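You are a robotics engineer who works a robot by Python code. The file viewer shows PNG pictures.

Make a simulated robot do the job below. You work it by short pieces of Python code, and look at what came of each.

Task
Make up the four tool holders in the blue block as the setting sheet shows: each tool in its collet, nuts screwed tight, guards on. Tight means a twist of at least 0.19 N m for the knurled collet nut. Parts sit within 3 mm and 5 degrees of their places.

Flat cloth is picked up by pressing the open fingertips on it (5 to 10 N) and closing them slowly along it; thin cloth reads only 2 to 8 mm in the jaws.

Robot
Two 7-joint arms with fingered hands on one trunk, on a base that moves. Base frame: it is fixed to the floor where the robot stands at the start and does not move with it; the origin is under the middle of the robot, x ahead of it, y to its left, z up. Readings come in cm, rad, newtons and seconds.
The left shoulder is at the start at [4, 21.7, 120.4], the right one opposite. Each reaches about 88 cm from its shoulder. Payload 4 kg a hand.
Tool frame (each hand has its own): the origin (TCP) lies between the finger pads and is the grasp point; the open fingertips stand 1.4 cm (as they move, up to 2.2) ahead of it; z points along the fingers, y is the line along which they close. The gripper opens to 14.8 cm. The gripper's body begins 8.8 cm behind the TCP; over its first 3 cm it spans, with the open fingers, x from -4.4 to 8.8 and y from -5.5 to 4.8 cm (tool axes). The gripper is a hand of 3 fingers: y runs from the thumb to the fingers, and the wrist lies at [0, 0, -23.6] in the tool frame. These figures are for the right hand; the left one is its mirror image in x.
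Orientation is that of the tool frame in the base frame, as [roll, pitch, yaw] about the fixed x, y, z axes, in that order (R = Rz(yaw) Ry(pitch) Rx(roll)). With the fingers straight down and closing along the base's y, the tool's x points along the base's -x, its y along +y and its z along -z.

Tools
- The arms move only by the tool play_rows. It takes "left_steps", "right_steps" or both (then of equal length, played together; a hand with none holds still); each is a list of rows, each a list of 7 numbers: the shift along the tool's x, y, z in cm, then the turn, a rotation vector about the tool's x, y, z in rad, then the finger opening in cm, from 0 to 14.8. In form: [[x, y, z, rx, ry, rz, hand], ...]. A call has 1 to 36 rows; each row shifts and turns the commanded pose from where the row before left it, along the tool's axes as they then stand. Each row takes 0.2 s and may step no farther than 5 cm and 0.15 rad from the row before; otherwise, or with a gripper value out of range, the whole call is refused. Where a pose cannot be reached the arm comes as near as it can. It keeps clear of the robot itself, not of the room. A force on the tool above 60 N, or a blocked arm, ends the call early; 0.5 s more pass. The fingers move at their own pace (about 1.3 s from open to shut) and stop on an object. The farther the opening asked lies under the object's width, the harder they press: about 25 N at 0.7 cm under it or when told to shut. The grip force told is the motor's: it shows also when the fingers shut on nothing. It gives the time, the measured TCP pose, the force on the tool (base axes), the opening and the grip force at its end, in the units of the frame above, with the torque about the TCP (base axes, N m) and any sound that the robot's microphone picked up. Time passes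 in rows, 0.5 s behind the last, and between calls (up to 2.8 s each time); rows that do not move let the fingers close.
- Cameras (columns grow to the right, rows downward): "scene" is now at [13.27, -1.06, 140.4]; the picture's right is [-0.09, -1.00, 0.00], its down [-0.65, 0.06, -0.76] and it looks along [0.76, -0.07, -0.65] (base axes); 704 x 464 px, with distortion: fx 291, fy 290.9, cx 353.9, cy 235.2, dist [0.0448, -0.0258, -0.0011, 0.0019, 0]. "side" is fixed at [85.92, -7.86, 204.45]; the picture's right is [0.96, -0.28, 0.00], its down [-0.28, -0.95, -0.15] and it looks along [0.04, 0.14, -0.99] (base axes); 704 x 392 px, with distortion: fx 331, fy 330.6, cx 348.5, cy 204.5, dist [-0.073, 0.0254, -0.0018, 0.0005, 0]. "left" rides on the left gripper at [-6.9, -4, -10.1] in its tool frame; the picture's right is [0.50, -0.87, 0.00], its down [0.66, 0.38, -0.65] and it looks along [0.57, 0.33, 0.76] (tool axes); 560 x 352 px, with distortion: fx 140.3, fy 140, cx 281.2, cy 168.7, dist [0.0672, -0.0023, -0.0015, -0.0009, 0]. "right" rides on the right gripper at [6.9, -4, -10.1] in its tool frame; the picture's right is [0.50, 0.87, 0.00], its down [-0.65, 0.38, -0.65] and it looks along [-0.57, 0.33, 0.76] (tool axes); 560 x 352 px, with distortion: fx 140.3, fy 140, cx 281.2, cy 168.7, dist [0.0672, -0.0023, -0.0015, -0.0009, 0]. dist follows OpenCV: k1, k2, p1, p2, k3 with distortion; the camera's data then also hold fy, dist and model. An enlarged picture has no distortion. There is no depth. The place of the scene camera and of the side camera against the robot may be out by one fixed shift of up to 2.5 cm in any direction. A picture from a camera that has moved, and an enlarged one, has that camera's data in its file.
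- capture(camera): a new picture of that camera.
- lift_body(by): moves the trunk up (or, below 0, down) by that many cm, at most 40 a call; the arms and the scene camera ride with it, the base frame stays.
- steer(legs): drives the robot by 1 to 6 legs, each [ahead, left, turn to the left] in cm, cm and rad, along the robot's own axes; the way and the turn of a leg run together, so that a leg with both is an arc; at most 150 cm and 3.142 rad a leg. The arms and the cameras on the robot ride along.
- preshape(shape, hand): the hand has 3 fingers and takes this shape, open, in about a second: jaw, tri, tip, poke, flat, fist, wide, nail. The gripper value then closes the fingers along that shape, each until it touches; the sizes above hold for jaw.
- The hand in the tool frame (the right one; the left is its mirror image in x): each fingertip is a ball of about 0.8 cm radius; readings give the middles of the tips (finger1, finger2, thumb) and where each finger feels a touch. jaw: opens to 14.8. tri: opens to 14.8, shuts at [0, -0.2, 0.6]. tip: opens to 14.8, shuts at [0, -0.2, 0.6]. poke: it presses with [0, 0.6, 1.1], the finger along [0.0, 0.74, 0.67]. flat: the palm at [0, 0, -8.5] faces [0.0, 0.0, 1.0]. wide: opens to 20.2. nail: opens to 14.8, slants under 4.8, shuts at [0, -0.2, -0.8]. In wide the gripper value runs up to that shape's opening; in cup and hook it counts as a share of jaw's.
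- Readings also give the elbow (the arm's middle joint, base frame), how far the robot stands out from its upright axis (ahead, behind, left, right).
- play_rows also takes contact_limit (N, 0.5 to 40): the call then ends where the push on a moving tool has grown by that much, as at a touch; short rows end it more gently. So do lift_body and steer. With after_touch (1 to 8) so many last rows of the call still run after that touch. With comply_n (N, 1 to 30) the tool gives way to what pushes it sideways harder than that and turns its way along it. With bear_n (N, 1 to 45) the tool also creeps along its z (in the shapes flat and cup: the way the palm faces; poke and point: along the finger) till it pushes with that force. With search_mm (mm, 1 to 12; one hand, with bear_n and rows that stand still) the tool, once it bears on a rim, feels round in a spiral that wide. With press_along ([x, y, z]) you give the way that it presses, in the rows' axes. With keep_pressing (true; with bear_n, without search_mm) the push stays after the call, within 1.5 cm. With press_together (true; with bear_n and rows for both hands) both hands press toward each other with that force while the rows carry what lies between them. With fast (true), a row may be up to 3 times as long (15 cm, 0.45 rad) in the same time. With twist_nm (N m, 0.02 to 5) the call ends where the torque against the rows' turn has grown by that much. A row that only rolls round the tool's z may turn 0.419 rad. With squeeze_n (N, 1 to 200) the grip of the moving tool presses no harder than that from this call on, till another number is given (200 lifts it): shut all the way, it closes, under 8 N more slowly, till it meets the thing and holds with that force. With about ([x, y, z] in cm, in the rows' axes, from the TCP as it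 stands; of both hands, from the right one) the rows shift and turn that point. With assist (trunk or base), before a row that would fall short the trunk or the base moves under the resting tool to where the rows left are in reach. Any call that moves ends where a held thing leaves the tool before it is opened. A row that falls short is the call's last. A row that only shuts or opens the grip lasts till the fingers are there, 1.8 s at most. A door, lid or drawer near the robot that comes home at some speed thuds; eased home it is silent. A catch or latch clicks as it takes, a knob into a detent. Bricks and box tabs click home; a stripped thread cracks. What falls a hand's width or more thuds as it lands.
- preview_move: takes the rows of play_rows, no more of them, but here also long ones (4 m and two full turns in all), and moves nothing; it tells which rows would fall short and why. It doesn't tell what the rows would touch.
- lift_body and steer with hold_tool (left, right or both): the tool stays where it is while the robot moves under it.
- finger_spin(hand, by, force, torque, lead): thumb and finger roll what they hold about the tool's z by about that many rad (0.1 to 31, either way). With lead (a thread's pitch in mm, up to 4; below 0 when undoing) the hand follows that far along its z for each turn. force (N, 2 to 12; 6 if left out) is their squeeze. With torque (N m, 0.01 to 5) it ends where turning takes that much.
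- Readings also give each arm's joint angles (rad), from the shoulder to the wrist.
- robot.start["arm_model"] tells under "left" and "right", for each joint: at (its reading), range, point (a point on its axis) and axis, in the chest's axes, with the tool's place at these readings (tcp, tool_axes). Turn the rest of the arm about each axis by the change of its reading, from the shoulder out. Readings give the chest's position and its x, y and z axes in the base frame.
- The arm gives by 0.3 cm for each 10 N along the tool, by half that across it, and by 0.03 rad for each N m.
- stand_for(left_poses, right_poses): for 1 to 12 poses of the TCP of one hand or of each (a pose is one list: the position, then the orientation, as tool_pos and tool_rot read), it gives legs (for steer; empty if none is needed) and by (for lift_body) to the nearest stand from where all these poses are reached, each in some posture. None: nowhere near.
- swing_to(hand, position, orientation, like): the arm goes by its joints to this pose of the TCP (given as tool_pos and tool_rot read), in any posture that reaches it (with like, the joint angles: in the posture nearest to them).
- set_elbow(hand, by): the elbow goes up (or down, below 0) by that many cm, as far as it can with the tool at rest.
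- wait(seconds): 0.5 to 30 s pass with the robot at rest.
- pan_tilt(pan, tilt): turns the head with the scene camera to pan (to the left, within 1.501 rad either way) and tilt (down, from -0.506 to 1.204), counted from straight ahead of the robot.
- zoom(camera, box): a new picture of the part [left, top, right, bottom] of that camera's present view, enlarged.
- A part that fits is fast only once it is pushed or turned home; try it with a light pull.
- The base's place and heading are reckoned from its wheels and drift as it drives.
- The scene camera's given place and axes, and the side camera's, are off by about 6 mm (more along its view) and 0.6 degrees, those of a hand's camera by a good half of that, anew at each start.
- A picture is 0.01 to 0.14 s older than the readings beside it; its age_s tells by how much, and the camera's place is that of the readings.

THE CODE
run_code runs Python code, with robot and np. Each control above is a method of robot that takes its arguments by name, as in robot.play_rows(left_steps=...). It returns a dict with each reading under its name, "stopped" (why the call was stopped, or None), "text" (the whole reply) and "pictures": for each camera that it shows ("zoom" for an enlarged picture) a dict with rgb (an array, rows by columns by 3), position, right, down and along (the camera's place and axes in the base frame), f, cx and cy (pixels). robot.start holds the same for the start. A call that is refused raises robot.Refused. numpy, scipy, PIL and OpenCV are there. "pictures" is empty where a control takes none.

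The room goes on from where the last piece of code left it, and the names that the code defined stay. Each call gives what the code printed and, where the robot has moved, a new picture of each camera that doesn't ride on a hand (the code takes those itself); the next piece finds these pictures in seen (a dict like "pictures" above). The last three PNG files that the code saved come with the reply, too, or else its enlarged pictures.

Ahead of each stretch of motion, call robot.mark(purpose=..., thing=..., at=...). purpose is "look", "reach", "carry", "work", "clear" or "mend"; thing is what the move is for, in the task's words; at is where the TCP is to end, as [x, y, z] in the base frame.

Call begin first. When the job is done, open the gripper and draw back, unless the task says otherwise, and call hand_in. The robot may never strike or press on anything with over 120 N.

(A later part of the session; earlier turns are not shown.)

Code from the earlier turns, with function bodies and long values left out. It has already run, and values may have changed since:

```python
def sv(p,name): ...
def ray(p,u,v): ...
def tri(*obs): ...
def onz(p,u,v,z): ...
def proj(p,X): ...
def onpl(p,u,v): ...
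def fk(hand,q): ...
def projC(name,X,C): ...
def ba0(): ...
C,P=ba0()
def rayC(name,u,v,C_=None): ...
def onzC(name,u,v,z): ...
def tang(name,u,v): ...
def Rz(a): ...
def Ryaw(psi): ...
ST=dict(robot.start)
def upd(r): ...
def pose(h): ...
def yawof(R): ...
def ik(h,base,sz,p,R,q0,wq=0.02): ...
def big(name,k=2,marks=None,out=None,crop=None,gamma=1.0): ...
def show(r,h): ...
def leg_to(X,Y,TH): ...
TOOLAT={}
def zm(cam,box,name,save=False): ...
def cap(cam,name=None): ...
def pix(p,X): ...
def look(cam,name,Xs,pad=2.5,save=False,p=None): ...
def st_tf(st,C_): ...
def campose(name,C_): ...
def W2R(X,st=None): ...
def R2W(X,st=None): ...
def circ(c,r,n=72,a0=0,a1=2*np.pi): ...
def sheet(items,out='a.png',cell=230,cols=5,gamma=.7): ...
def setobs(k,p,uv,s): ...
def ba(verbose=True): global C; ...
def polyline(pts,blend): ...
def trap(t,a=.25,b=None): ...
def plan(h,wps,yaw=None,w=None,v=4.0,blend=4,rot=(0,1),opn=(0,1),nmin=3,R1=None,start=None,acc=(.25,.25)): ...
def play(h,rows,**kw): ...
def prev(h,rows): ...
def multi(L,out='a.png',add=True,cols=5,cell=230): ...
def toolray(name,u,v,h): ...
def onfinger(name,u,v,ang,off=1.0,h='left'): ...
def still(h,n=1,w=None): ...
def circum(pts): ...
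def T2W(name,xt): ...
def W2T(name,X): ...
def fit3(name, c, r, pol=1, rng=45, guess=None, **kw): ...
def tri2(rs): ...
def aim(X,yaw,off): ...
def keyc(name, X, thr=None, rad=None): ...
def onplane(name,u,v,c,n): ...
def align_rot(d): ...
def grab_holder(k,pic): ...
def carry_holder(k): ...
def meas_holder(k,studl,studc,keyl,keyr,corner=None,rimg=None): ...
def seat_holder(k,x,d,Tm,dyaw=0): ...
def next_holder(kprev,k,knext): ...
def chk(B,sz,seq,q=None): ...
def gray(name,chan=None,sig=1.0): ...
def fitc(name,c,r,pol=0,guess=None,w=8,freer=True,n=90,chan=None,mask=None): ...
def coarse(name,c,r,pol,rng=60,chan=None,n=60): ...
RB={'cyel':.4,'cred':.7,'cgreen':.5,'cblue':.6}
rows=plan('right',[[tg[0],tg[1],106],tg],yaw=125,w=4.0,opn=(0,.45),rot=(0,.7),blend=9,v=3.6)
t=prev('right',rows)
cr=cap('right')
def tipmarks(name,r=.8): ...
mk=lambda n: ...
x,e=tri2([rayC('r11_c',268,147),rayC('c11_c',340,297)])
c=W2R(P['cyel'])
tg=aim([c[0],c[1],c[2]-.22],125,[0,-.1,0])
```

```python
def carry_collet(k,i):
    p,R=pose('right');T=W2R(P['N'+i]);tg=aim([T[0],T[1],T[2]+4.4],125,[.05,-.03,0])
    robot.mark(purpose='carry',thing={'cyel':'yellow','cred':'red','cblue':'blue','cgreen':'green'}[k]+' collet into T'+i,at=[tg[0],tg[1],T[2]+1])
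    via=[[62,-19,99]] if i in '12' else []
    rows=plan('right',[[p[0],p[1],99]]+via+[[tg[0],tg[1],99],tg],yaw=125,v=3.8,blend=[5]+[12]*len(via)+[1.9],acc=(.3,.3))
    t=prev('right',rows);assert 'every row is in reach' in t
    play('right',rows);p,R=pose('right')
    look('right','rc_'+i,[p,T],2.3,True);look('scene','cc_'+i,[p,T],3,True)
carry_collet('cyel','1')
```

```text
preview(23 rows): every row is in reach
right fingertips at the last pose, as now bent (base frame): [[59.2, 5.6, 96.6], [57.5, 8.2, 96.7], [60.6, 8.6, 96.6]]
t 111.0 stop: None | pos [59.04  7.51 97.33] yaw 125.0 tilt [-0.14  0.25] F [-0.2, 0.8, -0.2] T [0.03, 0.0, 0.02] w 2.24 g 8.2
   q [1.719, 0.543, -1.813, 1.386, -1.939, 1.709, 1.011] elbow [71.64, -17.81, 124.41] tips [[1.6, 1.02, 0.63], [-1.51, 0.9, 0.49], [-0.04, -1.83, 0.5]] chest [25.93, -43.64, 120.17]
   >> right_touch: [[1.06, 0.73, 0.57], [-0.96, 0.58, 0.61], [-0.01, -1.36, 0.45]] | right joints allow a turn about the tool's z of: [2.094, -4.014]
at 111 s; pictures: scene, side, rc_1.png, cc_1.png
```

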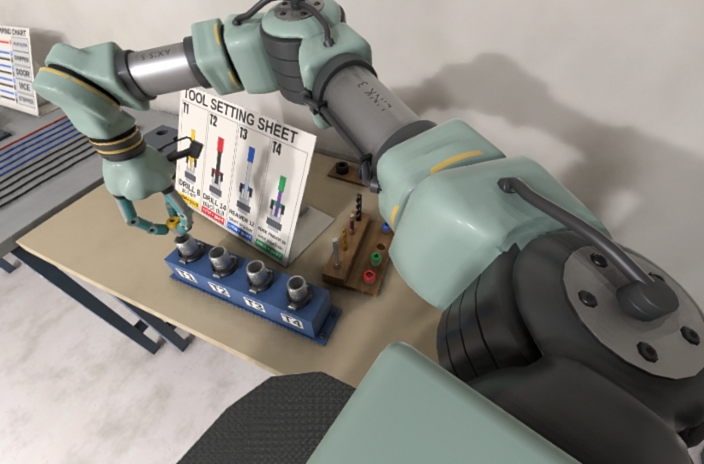

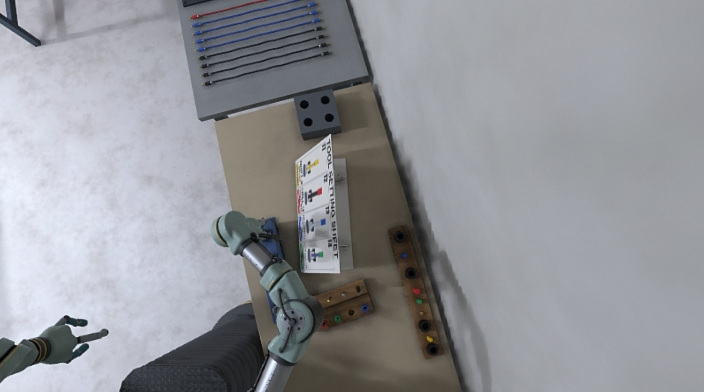

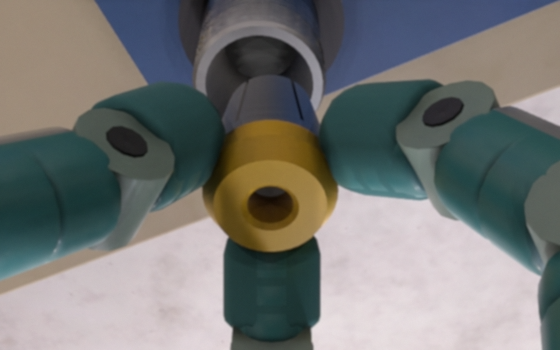

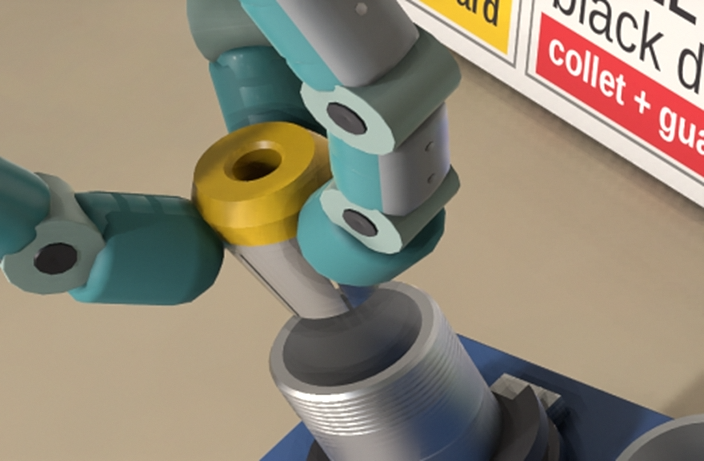

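```python
def rim2(i,rp,cp,out='a.png'):
    k='N'+i
    f=fitc(rp,P[k],1.285,1,coarse(rp,P[k],1.285,1,25),w=6,freer=False);g=fitc(cp,P[k],1.29,1,coarse(cp,P[k],1.29,1,20),w=6,freer=False)
    x,e=tri2([rayC(rp,*f['uv']),rayC(cp,*g['uv'])]);print('rim',round(f['inl'],2),round(g['inl'],2),np.round(x-P[k],2),np.round(e,2),'hand only',np.round((f['c']-P[k])[:2],2),'scene only',np.round((g['c']-P[k])[:2],2))
    sheet([(rp,'',[f['pts']]),(cp,'',[g['pts']])],out,cell=260);return x,f,g
def drop_collet(i,ur,uc):
    rp,cp='rc_'+i,'cc_'+i
    x,f,g=rim2(i,rp,cp);c,e=tri2([rayC(rp,*ur),rayC(cp,*uc)]);print('collet top tool',np.round(W2T(rp,c),2),np.round(e,2),'rim-collet',np.round(x-c,2))
    d=W2R(x)-W2R(c);assert np.linalg.norm(d[:2])<.7 and -5.8<d[2]<-4.2
    p,R=pose('right')
    rows=plan('right',[p+[d[0],d[1],-1.2],p+[d[0],d[1],d[2]+1.15]],yaw=125,v=.55,blend=.5,acc=(.1,.1))
    play('right',rows,contact_limit=3);print('collet top over rim',pose('right')[0][2]-p[2]-d[2])
drop_collet('1',(271,206),(255,161))
p,R=pose('right');look('scene','cc2_1',[p],3.5,True)
```

```text
rim 0.58 0.82 [ 0.07  0.19 -0.16] [0.01 0.01] hand only [0.14 0.15] scene only [-0.01  0.02]
collet top tool [ 0.18 -0.18 -0.18] [0.01 0.01] rim-collet [-0.1   0.41 -5.09]
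t 113.6 stop: stopped in row 9 (right hand): the force on the tool changed by as much as was asked; the commanded pose now lies on the row's line, as far along as the tool got | pos [58.86  7.85 93.65] yaw 125.1 tilt [ 0.08 -0.37] F [-1.8, -0.3, 1.4] T [0.03, -0.03, -0.03] w 2.25 g 7.9
   q [1.653, 0.525, -1.819, 1.354, -1.955, 1.66, 1.026] elbow [71.32, -17.15, 122.34] tips [[1.6, 1.02, 0.63], [-1.43, 0.88, 0.53], [-0.04, -1.83, 0.5]] chest [25.92, -43.61, 120.17]
   >> right_touch: [[1.19, 0.64, 0.57], [-1.1, 0.66, 0.7], [0.03, -1.31, 0.54]] | right joints allow a turn about the tool's z of: [2.443, -4.014] | stopped in row 9 (right hand): the force on the tool changed by as much as was asked; the commanded pose now lies on the row's line, as far along as the tool got
collet top over rim 1.4131419438746775
at 114 s; pictures: scene, side, a.png, cc2_1.png
```

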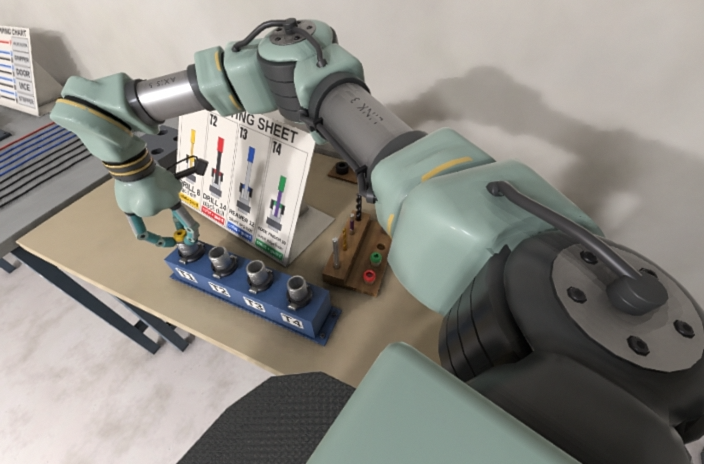

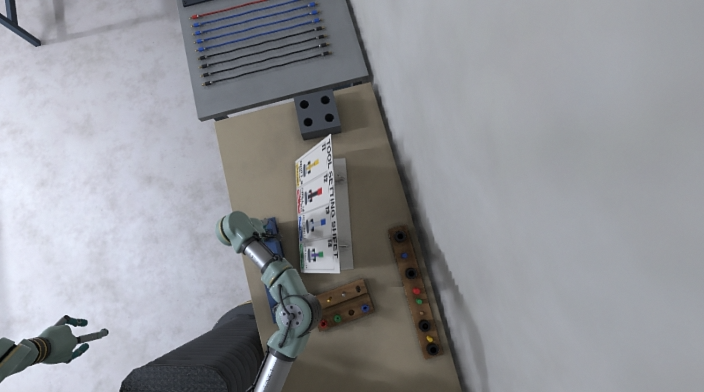

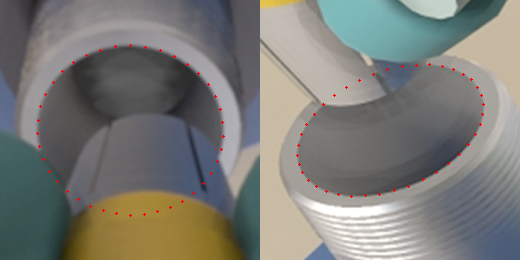

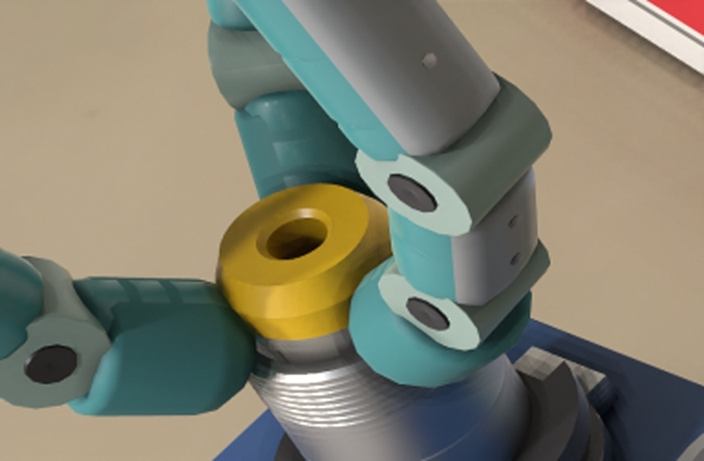

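```python
NAMES={'cyel':'yellow','cred':'red','cblue':'blue','cgreen':'green'}
def next_collet(iprev,k,i):
    p,R=pose('right');c=W2R(P[k]);tg=aim([c[0],c[1],c[2]+2.8],125,[.05,-.1,0])
    robot.mark(purpose='clear',thing='collet in T'+iprev,at=(p+[0,0,4]).tolist())
    play('right',still('right',1,4.0))
    robot.mark(purpose='reach',thing=NAMES[k]+' collet for T'+i,at=[tg[0],tg[1],c[2]-.2])
    via=[[62,-19,98.5]] if iprev in '12' else []
    rows=plan('right',[[p[0],p[1],98.5]]+via+[[tg[0],tg[1],98.5],tg],yaw=125,v=3.8,blend=[2.5]+[12]*len(via)+[3.5],acc=(.3,.3))
    t=prev('right',rows);assert 'every row is in reach' in t
    play('right',rows)
    look('right','ra_'+k,[c],2.5,True);look('scene','ca_'+k,[c],3.5,True);look('scene','cz_'+iprev,[W2R(P['N'+iprev])],3.5,True)
next_collet('1','cred','2')
```

```text
t 114.8 stop: None | pos [58.86  7.81 93.64] yaw 125.0 tilt [ 0.12 -0.33] F [0.6, -0.8, -0.4] T [-0.02, 0.03, 0.0] w 3.91 g 0.1
   q [1.653, 0.524, -1.819, 1.354, -1.957, 1.66, 1.028] elbow [70.99, -17.32, 122.2] tips [[2.39, 1.35, 0.58], [-2.42, 1.32, 0.57], [0.0, -2.67, 0.56]] chest [25.92, -43.64, 120.17]
   >> right joints allow a turn about the tool's z of: [2.443, -4.014]
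preview(20 rows): every row is in reach
right fingertips at the last pose, as now bent (base frame): [[71.6, -29.9, 86.0], [68.8, -25.9, 86.0], [73.6, -25.6, 86.0]]
t 119.7 stop: None | pos [ 71.37 -27.11  86.61] yaw 125.1 tilt [-0.14  0.25] F [0.4, -0.6, -0.6] T [0.01, -0.01, 0.01] w 3.95 g 0.0
   q [1.609, 1.545, -2.032, 2.356, -2.321, 1.511, 1.134] elbow [84.2, -50.77, 119.17] tips [[2.39, 1.35, 0.58], [-2.42, 1.32, 0.57], [0.0, -2.67, 0.56]] chest [26.01, -43.87, 120.36]
   >> right joints allow a turn about the tool's z of: [1.745, -4.014]
at 120 s; pictures: scene, side, ra_cred.png, ca_cred.png, cz_1.png
```

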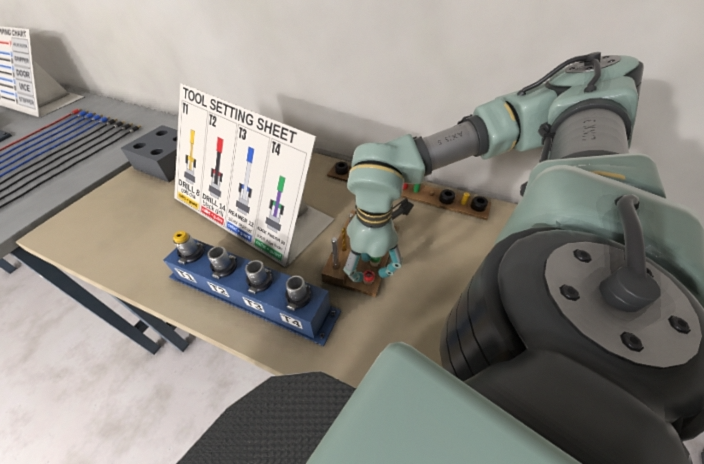

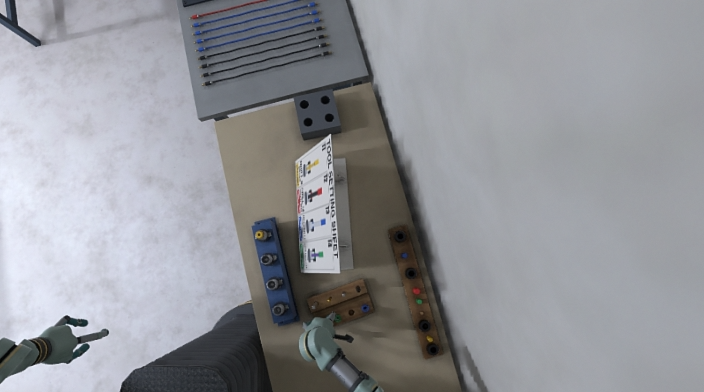

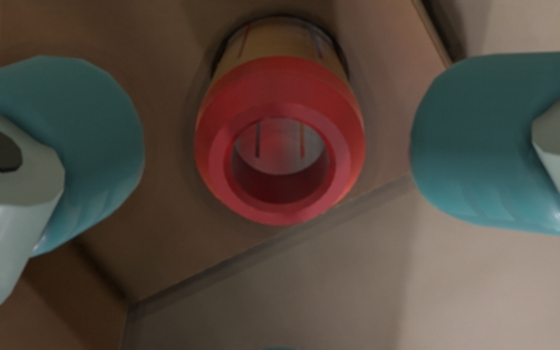

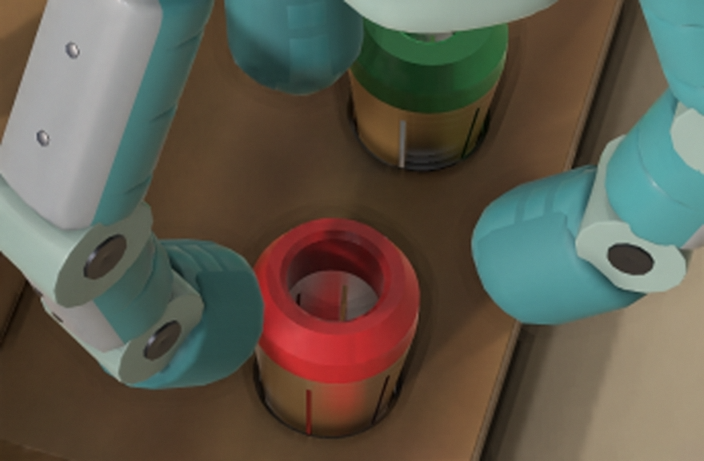

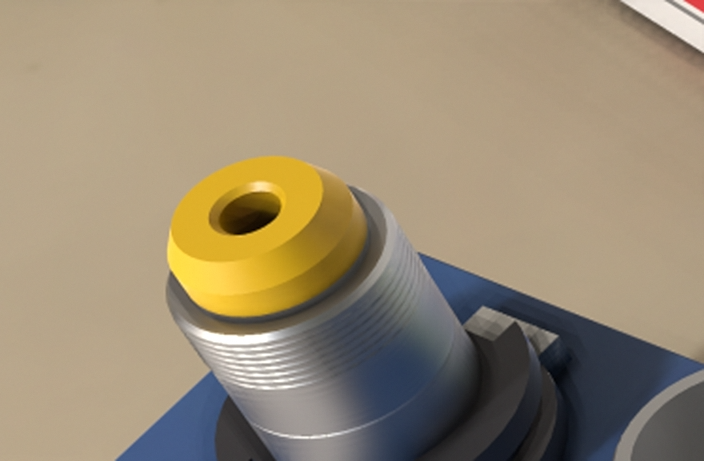

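```python
def grab_collet(k,ur,uc):
    c,e=tri2([rayC('ra_'+k,*ur),rayC('ca_'+k,*uc)]);print('collet',np.round(c-P[k],2),np.round(e,2))
    assert np.linalg.norm(c-P[k])<.5
    c=W2R((2*c+P[k])/3);tg=aim([c[0],c[1],c[2]-.17],125,[.08,-.08,0])
    play('right',plan('right',[tg],yaw=125,v=1.4,nmin=4)+still('right',1,0),squeeze_n=8)
    assert ST['right_width']>1.9
grab_collet('cred',(280,157),(336,272));carry_collet('cred','2')
```

```text
collet [-0.01 -0.04  0.05] [0.03 0.03]
t 122.1 stop: None | pos [ 71.22 -27.24  83.88] yaw 125.1 tilt [-0.19  0.22] F [-0.1, -0.6, 0.1] T [0.03, 0.0, 0.03] w 2.13 g 5.8
   q [1.536, 1.508, -2.066, 2.321, -2.358, 1.407, 1.204] elbow [84.34, -49.46, 118.83] tips [[1.6, 0.91, 0.62], [-1.68, 1.07, 0.5], [-0.02, -1.84, 0.63]] chest [26.01, -43.86, 120.35]
   >> right_touch: [[0.99, 0.74, 0.62], [-1.05, 0.62, 0.5], [-0.02, -1.12, 0.56]] | right joints allow a turn about the tool's z of: [1.745, -4.189]
preview(17 rows): every row is in reach
right fingertips at the last pose, as now bent (base frame): [[59.2, -2.4, 96.1], [57.2, 0.2, 96.1], [60.5, 0.4, 96.1]]
t 126.8 stop: None | pos [58.93 -0.48 96.73] yaw 125.0 tilt [ 0.12 -0.33] F [0.3, -0.7, -0.8] T [0.03, 0.0, -0.01] w 2.16 g 5.6
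   q [1.705, 0.726, -1.763, 1.768, -2.033, 1.751, 1.204] elbow [76.22, -22.62, 123.77] tips [[1.45, 0.85, 0.64], [-1.64, 0.95, 0.46], [-0.02, -1.84, 0.63]] chest [25.87, -43.6, 120.23]
   >> right_touch: [[1.05, 0.68, 0.6], [-1.12, 0.68, 0.52], [-0.04, -1.21, 0.6]] | right joints allow a turn about the tool's z of: [2.269, -4.189]
at 127 s; pictures: scene, side, rc_2.png, cc_2.png
```

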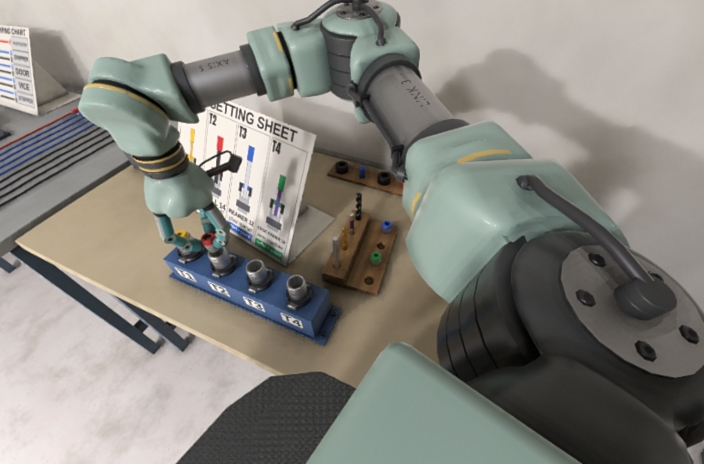

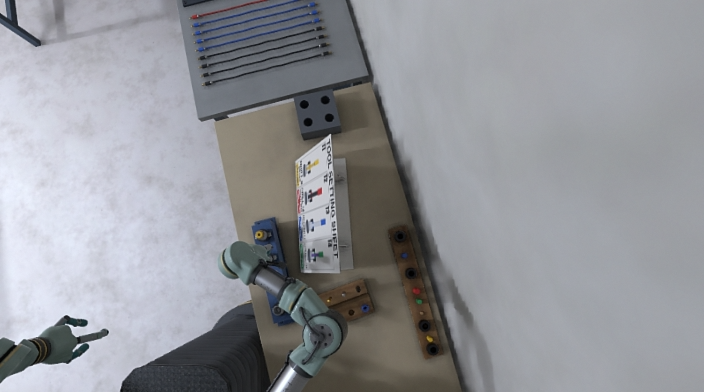

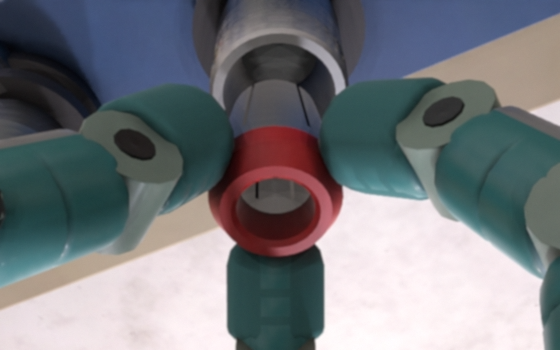

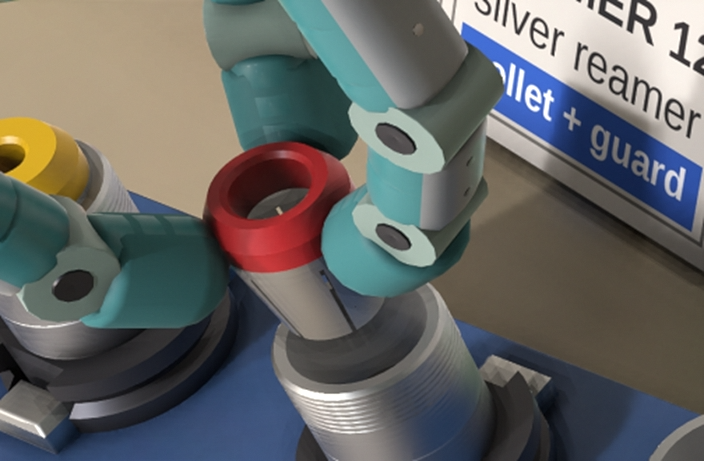

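```python
drop_collet('2',(276,211),(271,187))
assert pose('right')[0][2]<94.0
next_collet('2','cblue','3')
```

```text
rim 0.56 0.67 [-0.02  0.14 -0.05] [0.07 0.07] hand only [-0.05  0.19] scene only [-0.03  0.01]
collet top tool [ 0.06  0.06 -0.05] [0.1 0.1] rim-collet [ 0.06 -0.06 -4.26]
t 128.6 stop: None | pos [59.01 -0.62 93.78] yaw 125.0 tilt [ 0.03 -0.4 ] F [-0.5, 0.1, 2.3] T [0.0, 0.0, -0.03] w 2.13 g 5.4
   q [1.646, 0.726, -1.77, 1.766, -2.063, 1.7, 1.232] elbow [75.86, -22.24, 121.99] tips [[1.55, 0.78, 0.54], [-1.63, 1.01, 0.52], [-0.02, -1.84, 0.63]] chest [25.86, -43.6, 120.23]
   >> right_touch: [[1.01, 0.59, 0.73], [-1.2, 0.68, 0.69], [0.01, -1.32, 0.58]] | right joints allow a turn about the tool's z of: [2.269, -4.363]
collet top over rim 1.3052854875347464
t 129.7 stop: None | pos [59.03 -0.71 93.53] yaw 125.0 tilt [ 0.03 -0.4 ] F [0.0, 0.4, -1.0] T [-0.01, -0.01, 0.01] w 3.85 g 0.0
   q [1.644, 0.728, -1.77, 1.766, -2.065, 1.698, 1.232] elbow [76.38, -22.63, 121.59] tips [[2.5, 1.35, 0.69], [-2.38, 1.4, 0.61], [0.04, -2.84, 0.63]] chest [25.86, -43.61, 120.23]
   >> right joints allow a turn about the tool's z of: [2.269, -4.363]
preview(22 rows): every row is in reach
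right fingertips at the last pose, as now bent (base frame): [[87.0, -28.6, 85.9], [84.2, -24.6, 86.0], [89.0, -24.2, 86.0]]
t 135.2 stop: None | pos [ 86.79 -25.77  86.54] yaw 125.0 tilt [0.05 0.39] F [0.4, 0.0, 0.0] T [0.01, 0.01, 0.0] w 3.85 g 0.1
   q [1.614, 1.595, -1.953, 1.831, -2.086, 1.464, 0.545] elbow [83.74, -52.35, 119.58] tips [[2.4, 1.42, 0.73], [-2.53, 1.42, 0.53], [0.04, -2.84, 0.63]] chest [26.03, -43.89, 120.45]
   >> right joints allow a turn about the tool's z of: [2.443, -3.491]
at 135 s; pictures: scene, side, ra_cblue.png, ca_cblue.png, cz_2.png
```

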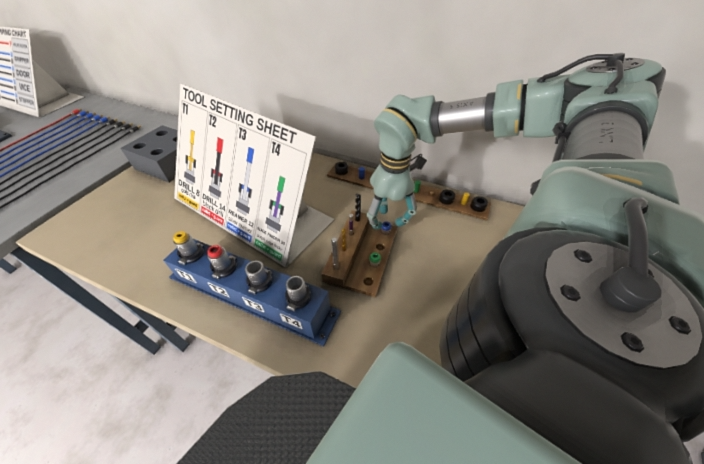

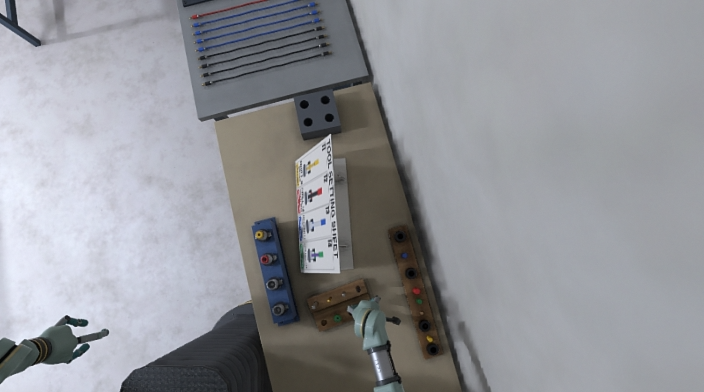

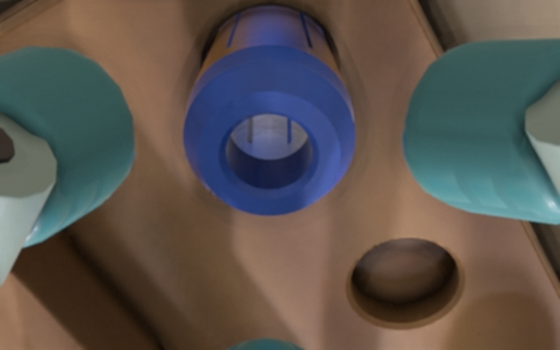

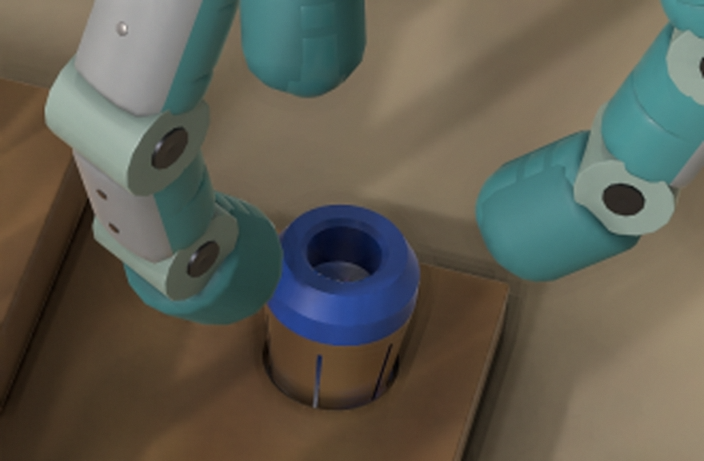

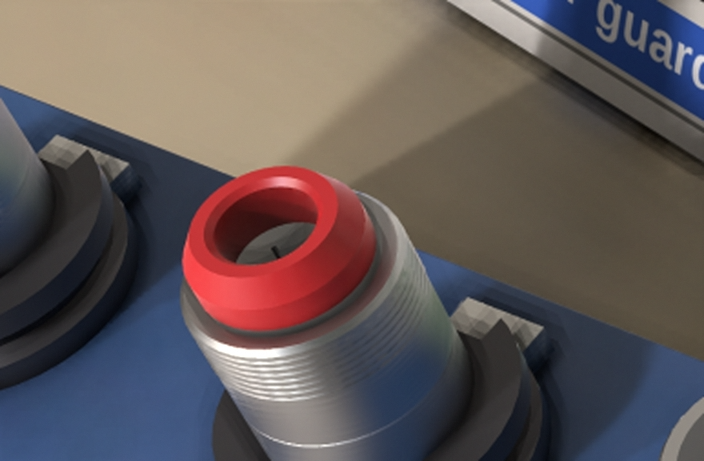

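```python
grab_collet('cblue',(269,150),(342,251));carry_collet('cblue','3')
```

```text
collet [ 0.02  0.04 -0.08] [0. 0.]
t 137.7 stop: None | pos [ 86.83 -25.84  83.87] yaw 125.0 tilt [0.05 0.39] F [1.9, -0.3, -0.2] T [0.02, -0.03, -0.02] w 1.74 g 5.5
   q [1.555, 1.566, -1.99, 1.801, -2.058, 1.344, 0.599] elbow [83.85, -51.41, 119.11] tips [[1.62, 0.96, 0.7], [-1.55, 0.88, 0.63], [-0.07, -1.8, 0.64]] chest [26.05, -43.88, 120.45]
   >> right_touch: [[1.21, 0.64, 0.68], [-0.99, 0.6, 0.54], [0.05, -1.26, 0.68]] | right joints allow a turn about the tool's z of: [2.269, -3.491]
Traceback (most recent call last):
  File "code60", line 2, in <module>
    grab_collet('cblue',(269,150),(342,251));carry_collet('cblue','3')
    ~~~~~~~~~~~^^^^^^^^^^^^^^^^^^^^^^^^^^^^^
  File "code58", line 7, in grab_collet
    assert ST['right_width']>1.9
           ^^^^^^^^^^^^^^^^^^^^^
AssertionError
at 138 s; pictures: scene, side
```

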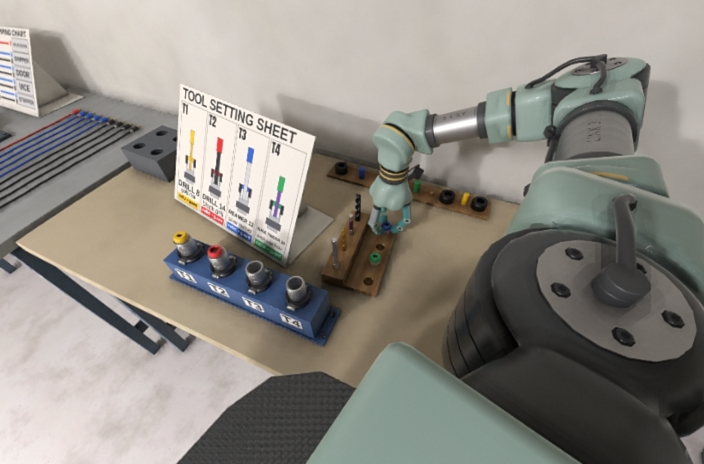

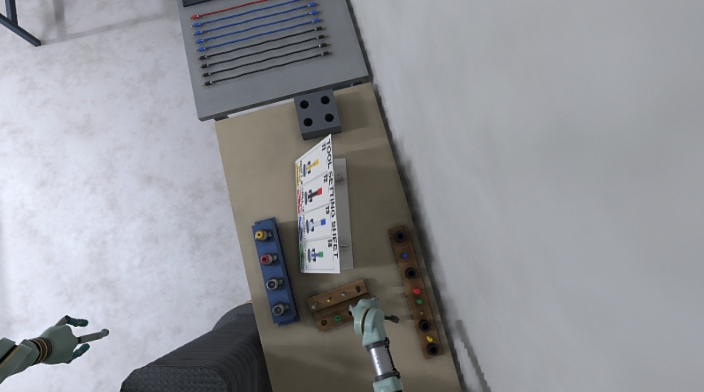

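```python
print(circum(ST['right_touch']))
def grab_collet(k,ur,uc):
    c,e=tri2([rayC('ra_'+k,*ur),rayC('ca_'+k,*uc)]);print('collet',np.round(c-P[k],2),np.round(e,2))
    assert np.linalg.norm(c-P[k])<.5
    c=W2R((2*c+P[k])/3);tg=aim([c[0],c[1],c[2]-.2],125,[.08,-.08,0])
    play('right',plan('right',[tg],yaw=125,v=1.4,nmin=4)+still('right',1,0),squeeze_n=8)
    assert len(ST['right_touch'])==3 and circum(ST['right_touch'])[1]>1.1
carry_collet('cblue','3')
```

```text
(array([0.12, 0.  ]), 1.26)
preview(18 rows): every row is in reach
right fingertips at the last pose, as now bent (base frame): [[59.0, -10.9, 96.1], [57.4, -8.3, 96.2], [60.4, -8.0, 96.1]]
t 142.6 stop: None | pos [59.1  -9.02 96.74] yaw 125.1 tilt [ 0.21 -0.14] F [0.0, 0.1, -0.9] T [0.0, 0.01, -0.01] w 1.91 g 8.0
   q [1.614, 0.908, -1.621, 2.108, -2.159, 1.874, 1.321] elbow [80.09, -27.99, 121.26] tips [[1.62, 0.96, 0.7], [-1.52, 0.92, 0.47], [-0.05, -1.78, 0.67]] chest [26.1, -43.62, 120.34]
   >> right_touch: [[1.2, 0.6, 0.78], [-0.97, 0.61, 0.56], [0.0, -1.5, 0.62]] | right joints allow a turn about the tool's z of: [2.269, -4.363]
at 143 s; pictures: scene, side, rc_3.png, cc_3.png
```

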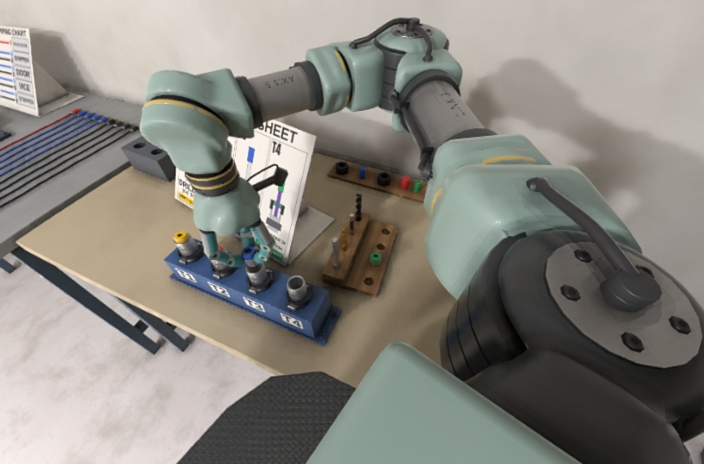

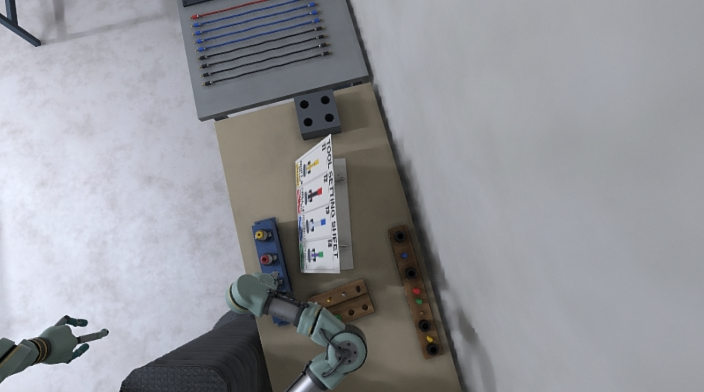

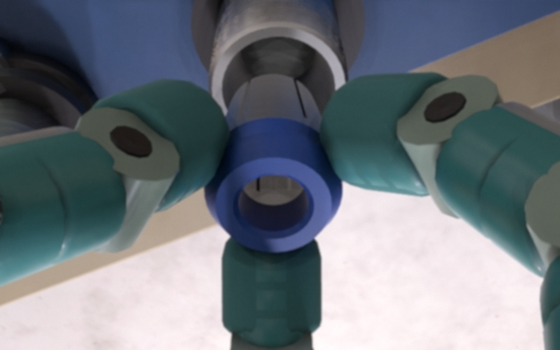

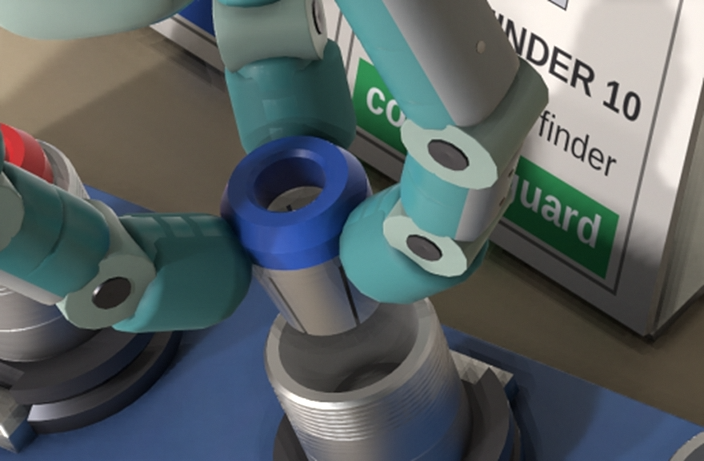

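```python
def drop_collet(i,ur,uc):
    rp,cp='rc_'+i,'cc_'+i
    x,f,g=rim2(i,rp,cp);c,e=tri2([rayC(rp,*ur),rayC(cp,*uc)]);print('collet top tool',np.round(W2T(rp,c),2),np.round(e,2),'rim-collet',np.round(x-c,2))
    d=W2R(x)-W2R(c);assert np.linalg.norm(d[:2])<.7 and -5.8<d[2]<-3.8
    p,R=pose('right')
    rows=plan('right',[p+[d[0],d[1],-.9],p+[d[0],d[1],d[2]+1.2]],yaw=125,v=.55,blend=.5,acc=(.1,.1))
    play('right',rows,contact_limit=3);print('collet top over rim',pose('right')[0][2]-p[2]-d[2])
drop_collet('3',(274,205),(290,183))
assert pose('right')[0][2]<94.0
next_collet('3','cgreen','4')
```

```text
rim 0.57 0.62 [ 0.03  0.12 -0.11] [0.03 0.03] hand only [0.06 0.12] scene only [-0.02  0.02]
collet top tool [ 0.13 -0.06 -0.23] [0.05 0.05] rim-collet [-0.15 -0.01 -4.51]
t 144.9 stop: stopped in row 7 (right hand): the force on the tool changed by as much as was asked; the commanded pose now lies on the row's line, as far along as the tool got | pos [58.77 -9.1  93.84] yaw 125.0 tilt [-0.34 -0.38] F [0.9, 0.0, 0.8] T [0.05, -0.06, 0.03] w 1.82 g 7.5
   q [1.543, 0.901, -1.634, 2.103, -2.197, 1.82, 1.351] elbow [79.9, -27.84, 119.64] tips [[1.62, 0.96, 0.7], [-1.49, 0.91, 0.58], [0.0, -1.82, 0.64]] chest [26.12, -43.61, 120.34]
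   >> right_touch: [[1.11, 0.58, 0.71], [-1.0, 0.61, 0.56], [0.05, -1.28, 0.71]] | right joints allow a turn about the tool's z of: [2.094, -4.538] | stopped in row 7 (right hand): the force on the tool changed by as much as was asked; the commanded pose now lies on the row's line, as far along as the tool got
collet top over rim 1.606092658767821
t 146.2 stop: None | pos [58.72 -9.13 93.81] yaw 125.0 tilt [-0.4  -0.28] F [-1.2, 0.4, 1.2] T [0.03, -0.01, -0.02] w 4.06 g 0.1
   q [1.541, 0.902, -1.632, 2.103, -2.197, 1.819, 1.351] elbow [79.95, -27.8, 119.51] tips [[2.43, 1.31, 0.65], [-2.44, 1.4, 0.59], [0.0, -2.9, 0.62]] chest [26.09, -43.63, 120.35]
   >> right joints allow a turn about the tool's z of: [2.094, -4.538]
preview(15 rows): every row is in reach
right fingertips at the last pose, as now bent (base frame): [[76.7, -29.4, 86.0], [73.9, -25.5, 86.0], [78.8, -25.0, 86.0]]
t 149.7 stop: None | pos [ 76.45 -26.61  86.68] yaw 124.9 tilt [0.03 0.02] F [-0.2, -0.1, 0.3] T [0.0, 0.02, 0.01] w 4.05 g 0.0
   q [1.443, 1.592, -1.824, 2.197, -2.238, 1.499, 0.925] elbow [83.8, -52.15, 119.45] tips [[2.43, 1.31, 0.65], [-2.44, 1.4, 0.59], [-0.03, -2.83, 0.62]] chest [26.0, -43.88, 120.36]
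   >> right joints allow a turn about the tool's z of: [2.094, -3.84]
at 150 s; pictures: scene, side, ra_cgreen.png, ca_cgreen.png, cz_3.png
```

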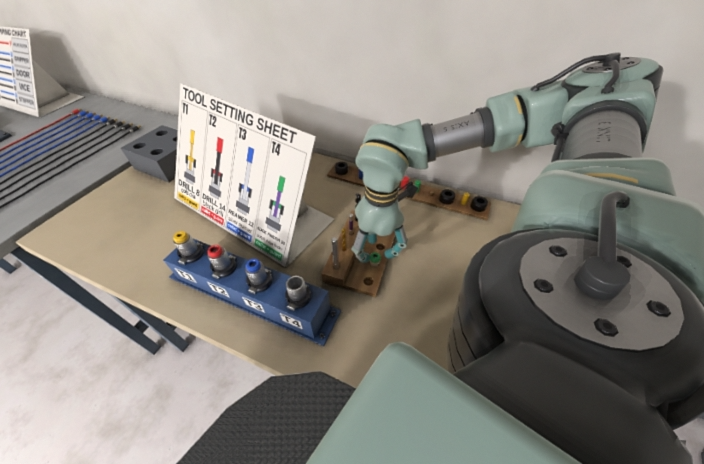

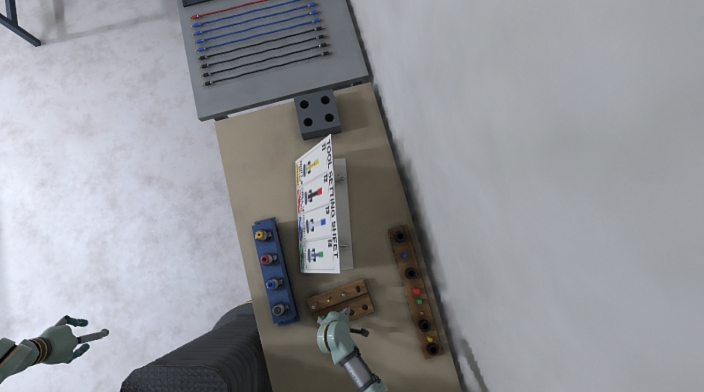

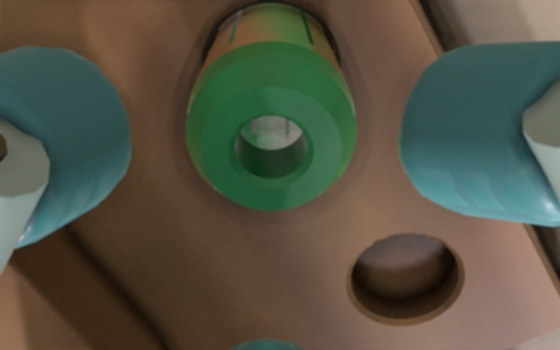

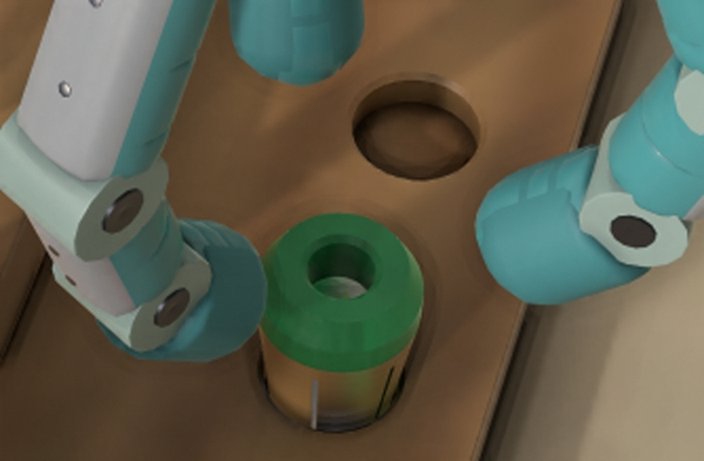

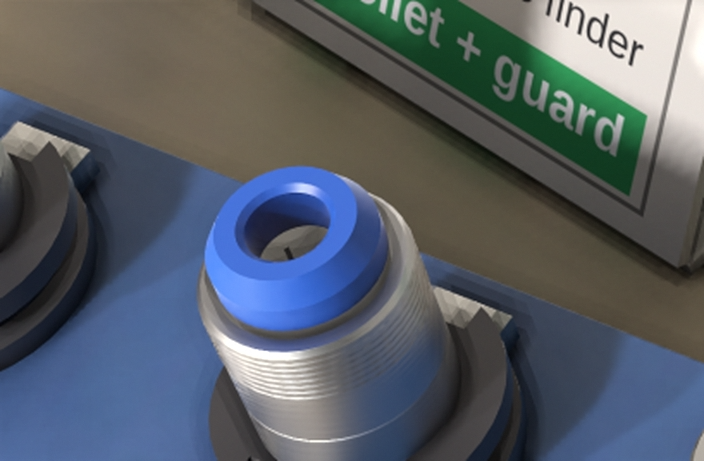

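```python
grab_collet('cgreen',(272,146),(341,265));carry_collet('cgreen','4')
```

```text
collet [ 0.07  0.01 -0.11] [0.03 0.03]
t 153.4 stop: None | pos [ 76.46 -26.78  83.6 ] yaw 124.8 tilt [0.03 0.02] F [0.4, 0.2, 0.3] T [-0.02, 0.0, 0.01] w 2.3 g 5.2
   q [1.377, 1.557, -1.868, 2.162, -2.258, 1.384, 0.991] elbow [83.74, -51.31, 118.81] tips [[1.52, 0.93, 0.6], [-1.8, 0.87, 0.61], [-0.03, -2.03, 0.51]] chest [26.01, -43.87, 120.36]
   >> right_touch: [[0.99, 0.59, 0.53], [-1.16, 0.63, 0.68], [0.07, -1.36, 0.56]] | right joints allow a turn about the tool's z of: [1.92, -4.014]
preview(13 rows): every row is in reach
right fingertips at the last pose, as now bent (base frame): [[59.1, -19.5, 96.3], [57.2, -16.9, 96.3], [60.6, -16.6, 96.4]]
t 156.5 stop: None | pos [ 58.97 -17.69  96.93] yaw 124.8 tilt [ 0.06 -0.03] F [-1.4, -0.9, -0.4] T [0.05, -0.01, 0.0] w 2.22 g 7.7
   q [1.63, 1.066, -1.625, 2.419, -2.155, 1.881, 1.471] elbow [82.68, -33.21, 121.0] tips [[1.48, 0.86, 0.58], [-1.64, 0.94, 0.57], [-0.08, -1.91, 0.55]] chest [25.87, -43.87, 120.11]
   >> right_touch: [[1.01, 0.51, 0.53], [-1.14, 0.62, 0.57], [-0.02, -1.33, 0.48]] | right joints allow a turn about the tool's z of: [2.094, -4.712]
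at 157 s; pictures: scene, side, rc_4.png, cc_4.png
```

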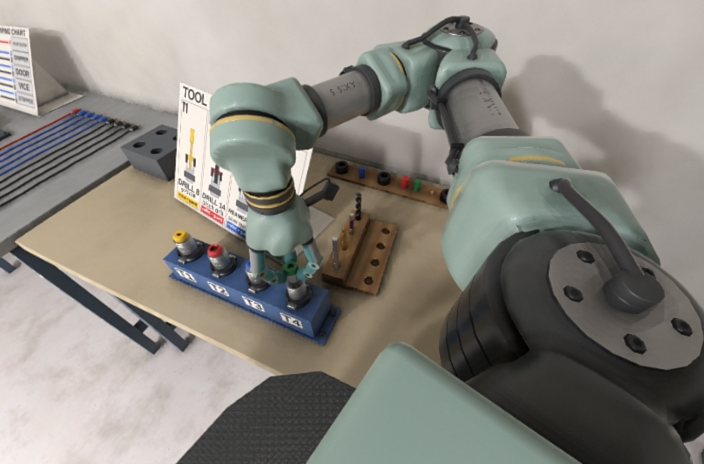

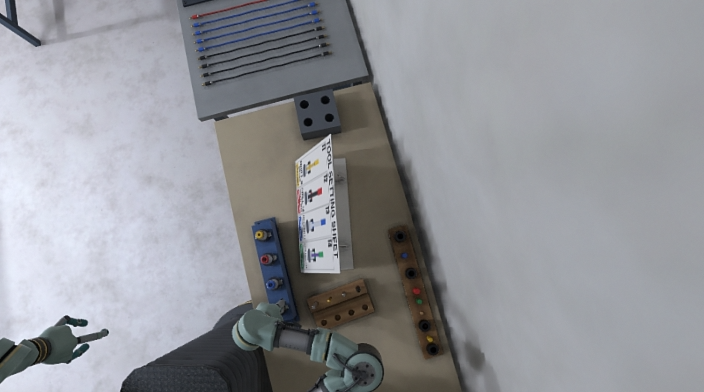

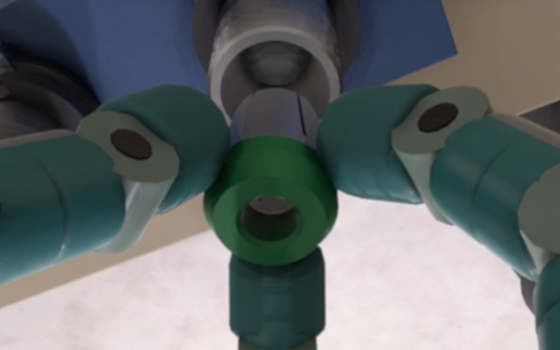

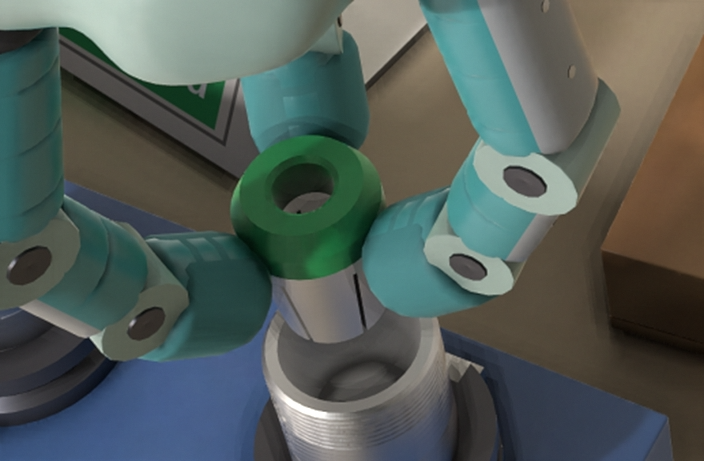

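```python
drop_collet('4',(270,219),(302,187))
assert pose('right')[0][2]<94.1
TOOLS={'1':('gold','gold drill',.4),'2':('black','black drill',.7),'3':('ream','silver reamer',.6),'4':('edge','purple edge finder',.5)}
p,R=pose('right');c=W2R(P['gold_hole']);t_=W2R(P['gold_top']);tg=aim([c[0],c[1],t_[2]+1.8],125,[.05,-.05,0])
robot.mark(purpose='clear',thing='collet in T4',at=(p+[0,0,4]).tolist())
play('right',still('right',1,4.0))
robot.mark(purpose='reach',thing='gold drill for T1',at=[tg[0],tg[1],85.8])
rows=plan('right',[[p[0],p[1],98],[tg[0],tg[1],98],tg],yaw=125,w=2.4,opn=(.35,.7),v=3,blend=[2.5,3],acc=(.3,.3))
t=prev('right',rows);assert 'every row is in reach' in t
play('right',rows)
look('right','ra_gold',[c,t_],2,True);look('scene','ca_gold',[c,t_],3,True);look('scene','cz_4',[W2R(P['N4']),W2R(P['N3'])],3.5,True)
```

```text
rim 0.66 0.61 [-0.03  0.05 -0.02] [0.03 0.03] hand only [-0.04  0.08] scene only [-0.04  0.01]
collet top tool [-0.01 -0.04 -0.39] [0.02 0.02] rim-collet [ 0.03 -0.07 -4.77]
t 158.8 stop: stopped in row 8 (right hand): the force on the tool changed by as much as was asked; the commanded pose now lies on the row's line, as far along as the tool got | pos [ 58.94 -17.87  93.77] yaw 124.9 tilt [ 0.06 -0.03] F [-0.3, 0.1, 0.2] T [0.01, -0.01, -0.01] w 2.19 g 8.1
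   q [1.548, 1.065, -1.655, 2.416, -2.234, 1.827, 1.497] elbow [82.21, -32.87, 119.35] tips [[1.48, 0.86, 0.58], [-1.64, 0.94, 0.57], [-0.08, -1.91, 0.55]] chest [25.87, -43.85, 120.1]
   >> right_touch: [[1.18, 0.57, 0.58], [-1.1, 0.78, 0.55], [-0.04, -1.46, 0.52]] | right joints allow a turn about the tool's z of: [2.094, -4.712] | stopped in row 8 (right hand): the force on the tool changed by as much as was asked; the commanded pose now lies on the row's line, as far along as the tool got
collet top over rim 1.60762037942078
t 160.2 stop: None | pos [ 58.95 -17.85  93.74] yaw 125.4 tilt [0.03 0.02] F [0.9, 0.0, 0.0] T [-0.02, 0.02, -0.01] w 4.01 g 0.1
   q [1.548, 1.065, -1.656, 2.416, -2.234, 1.826, 1.489] elbow [82.21, -32.87, 119.35] tips [[2.51, 1.41, 0.59], [-2.42, 1.47, 0.62], [-0.01, -2.75, 0.52]] chest [25.86, -43.87, 120.11]
   >> right joints allow a turn about the tool's z of: [2.094, -4.712]
preview(12 rows): every row is in reach
right fingertips at the last pose, as now bent (base frame): [[76.0, -22.1, 91.5], [73.3, -18.2, 91.5], [78.1, -17.7, 91.6]]
t 163.1 stop: None | pos [ 75.84 -19.31  92.16] yaw 125.0 tilt [0.02 0.01] F [-0.3, 0.1, -0.2] T [-0.02, 0.0, 0.01] w 2.21 g 0.1
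   q [1.552, 1.417, -1.696, 2.089, -2.182, 1.74, 0.859] elbow [84.39, -45.85, 119.6] tips [[1.61, 0.93, 0.59], [-1.61, 0.87, 0.56], [0.04, -1.88, 0.62]] chest [25.91, -43.92, 120.11]
   >> right joints allow a turn about the tool's z of: [2.094, -3.84]
at 163 s; pictures: scene, side, ra_gold.png, ca_gold.png, cz_4.png
```

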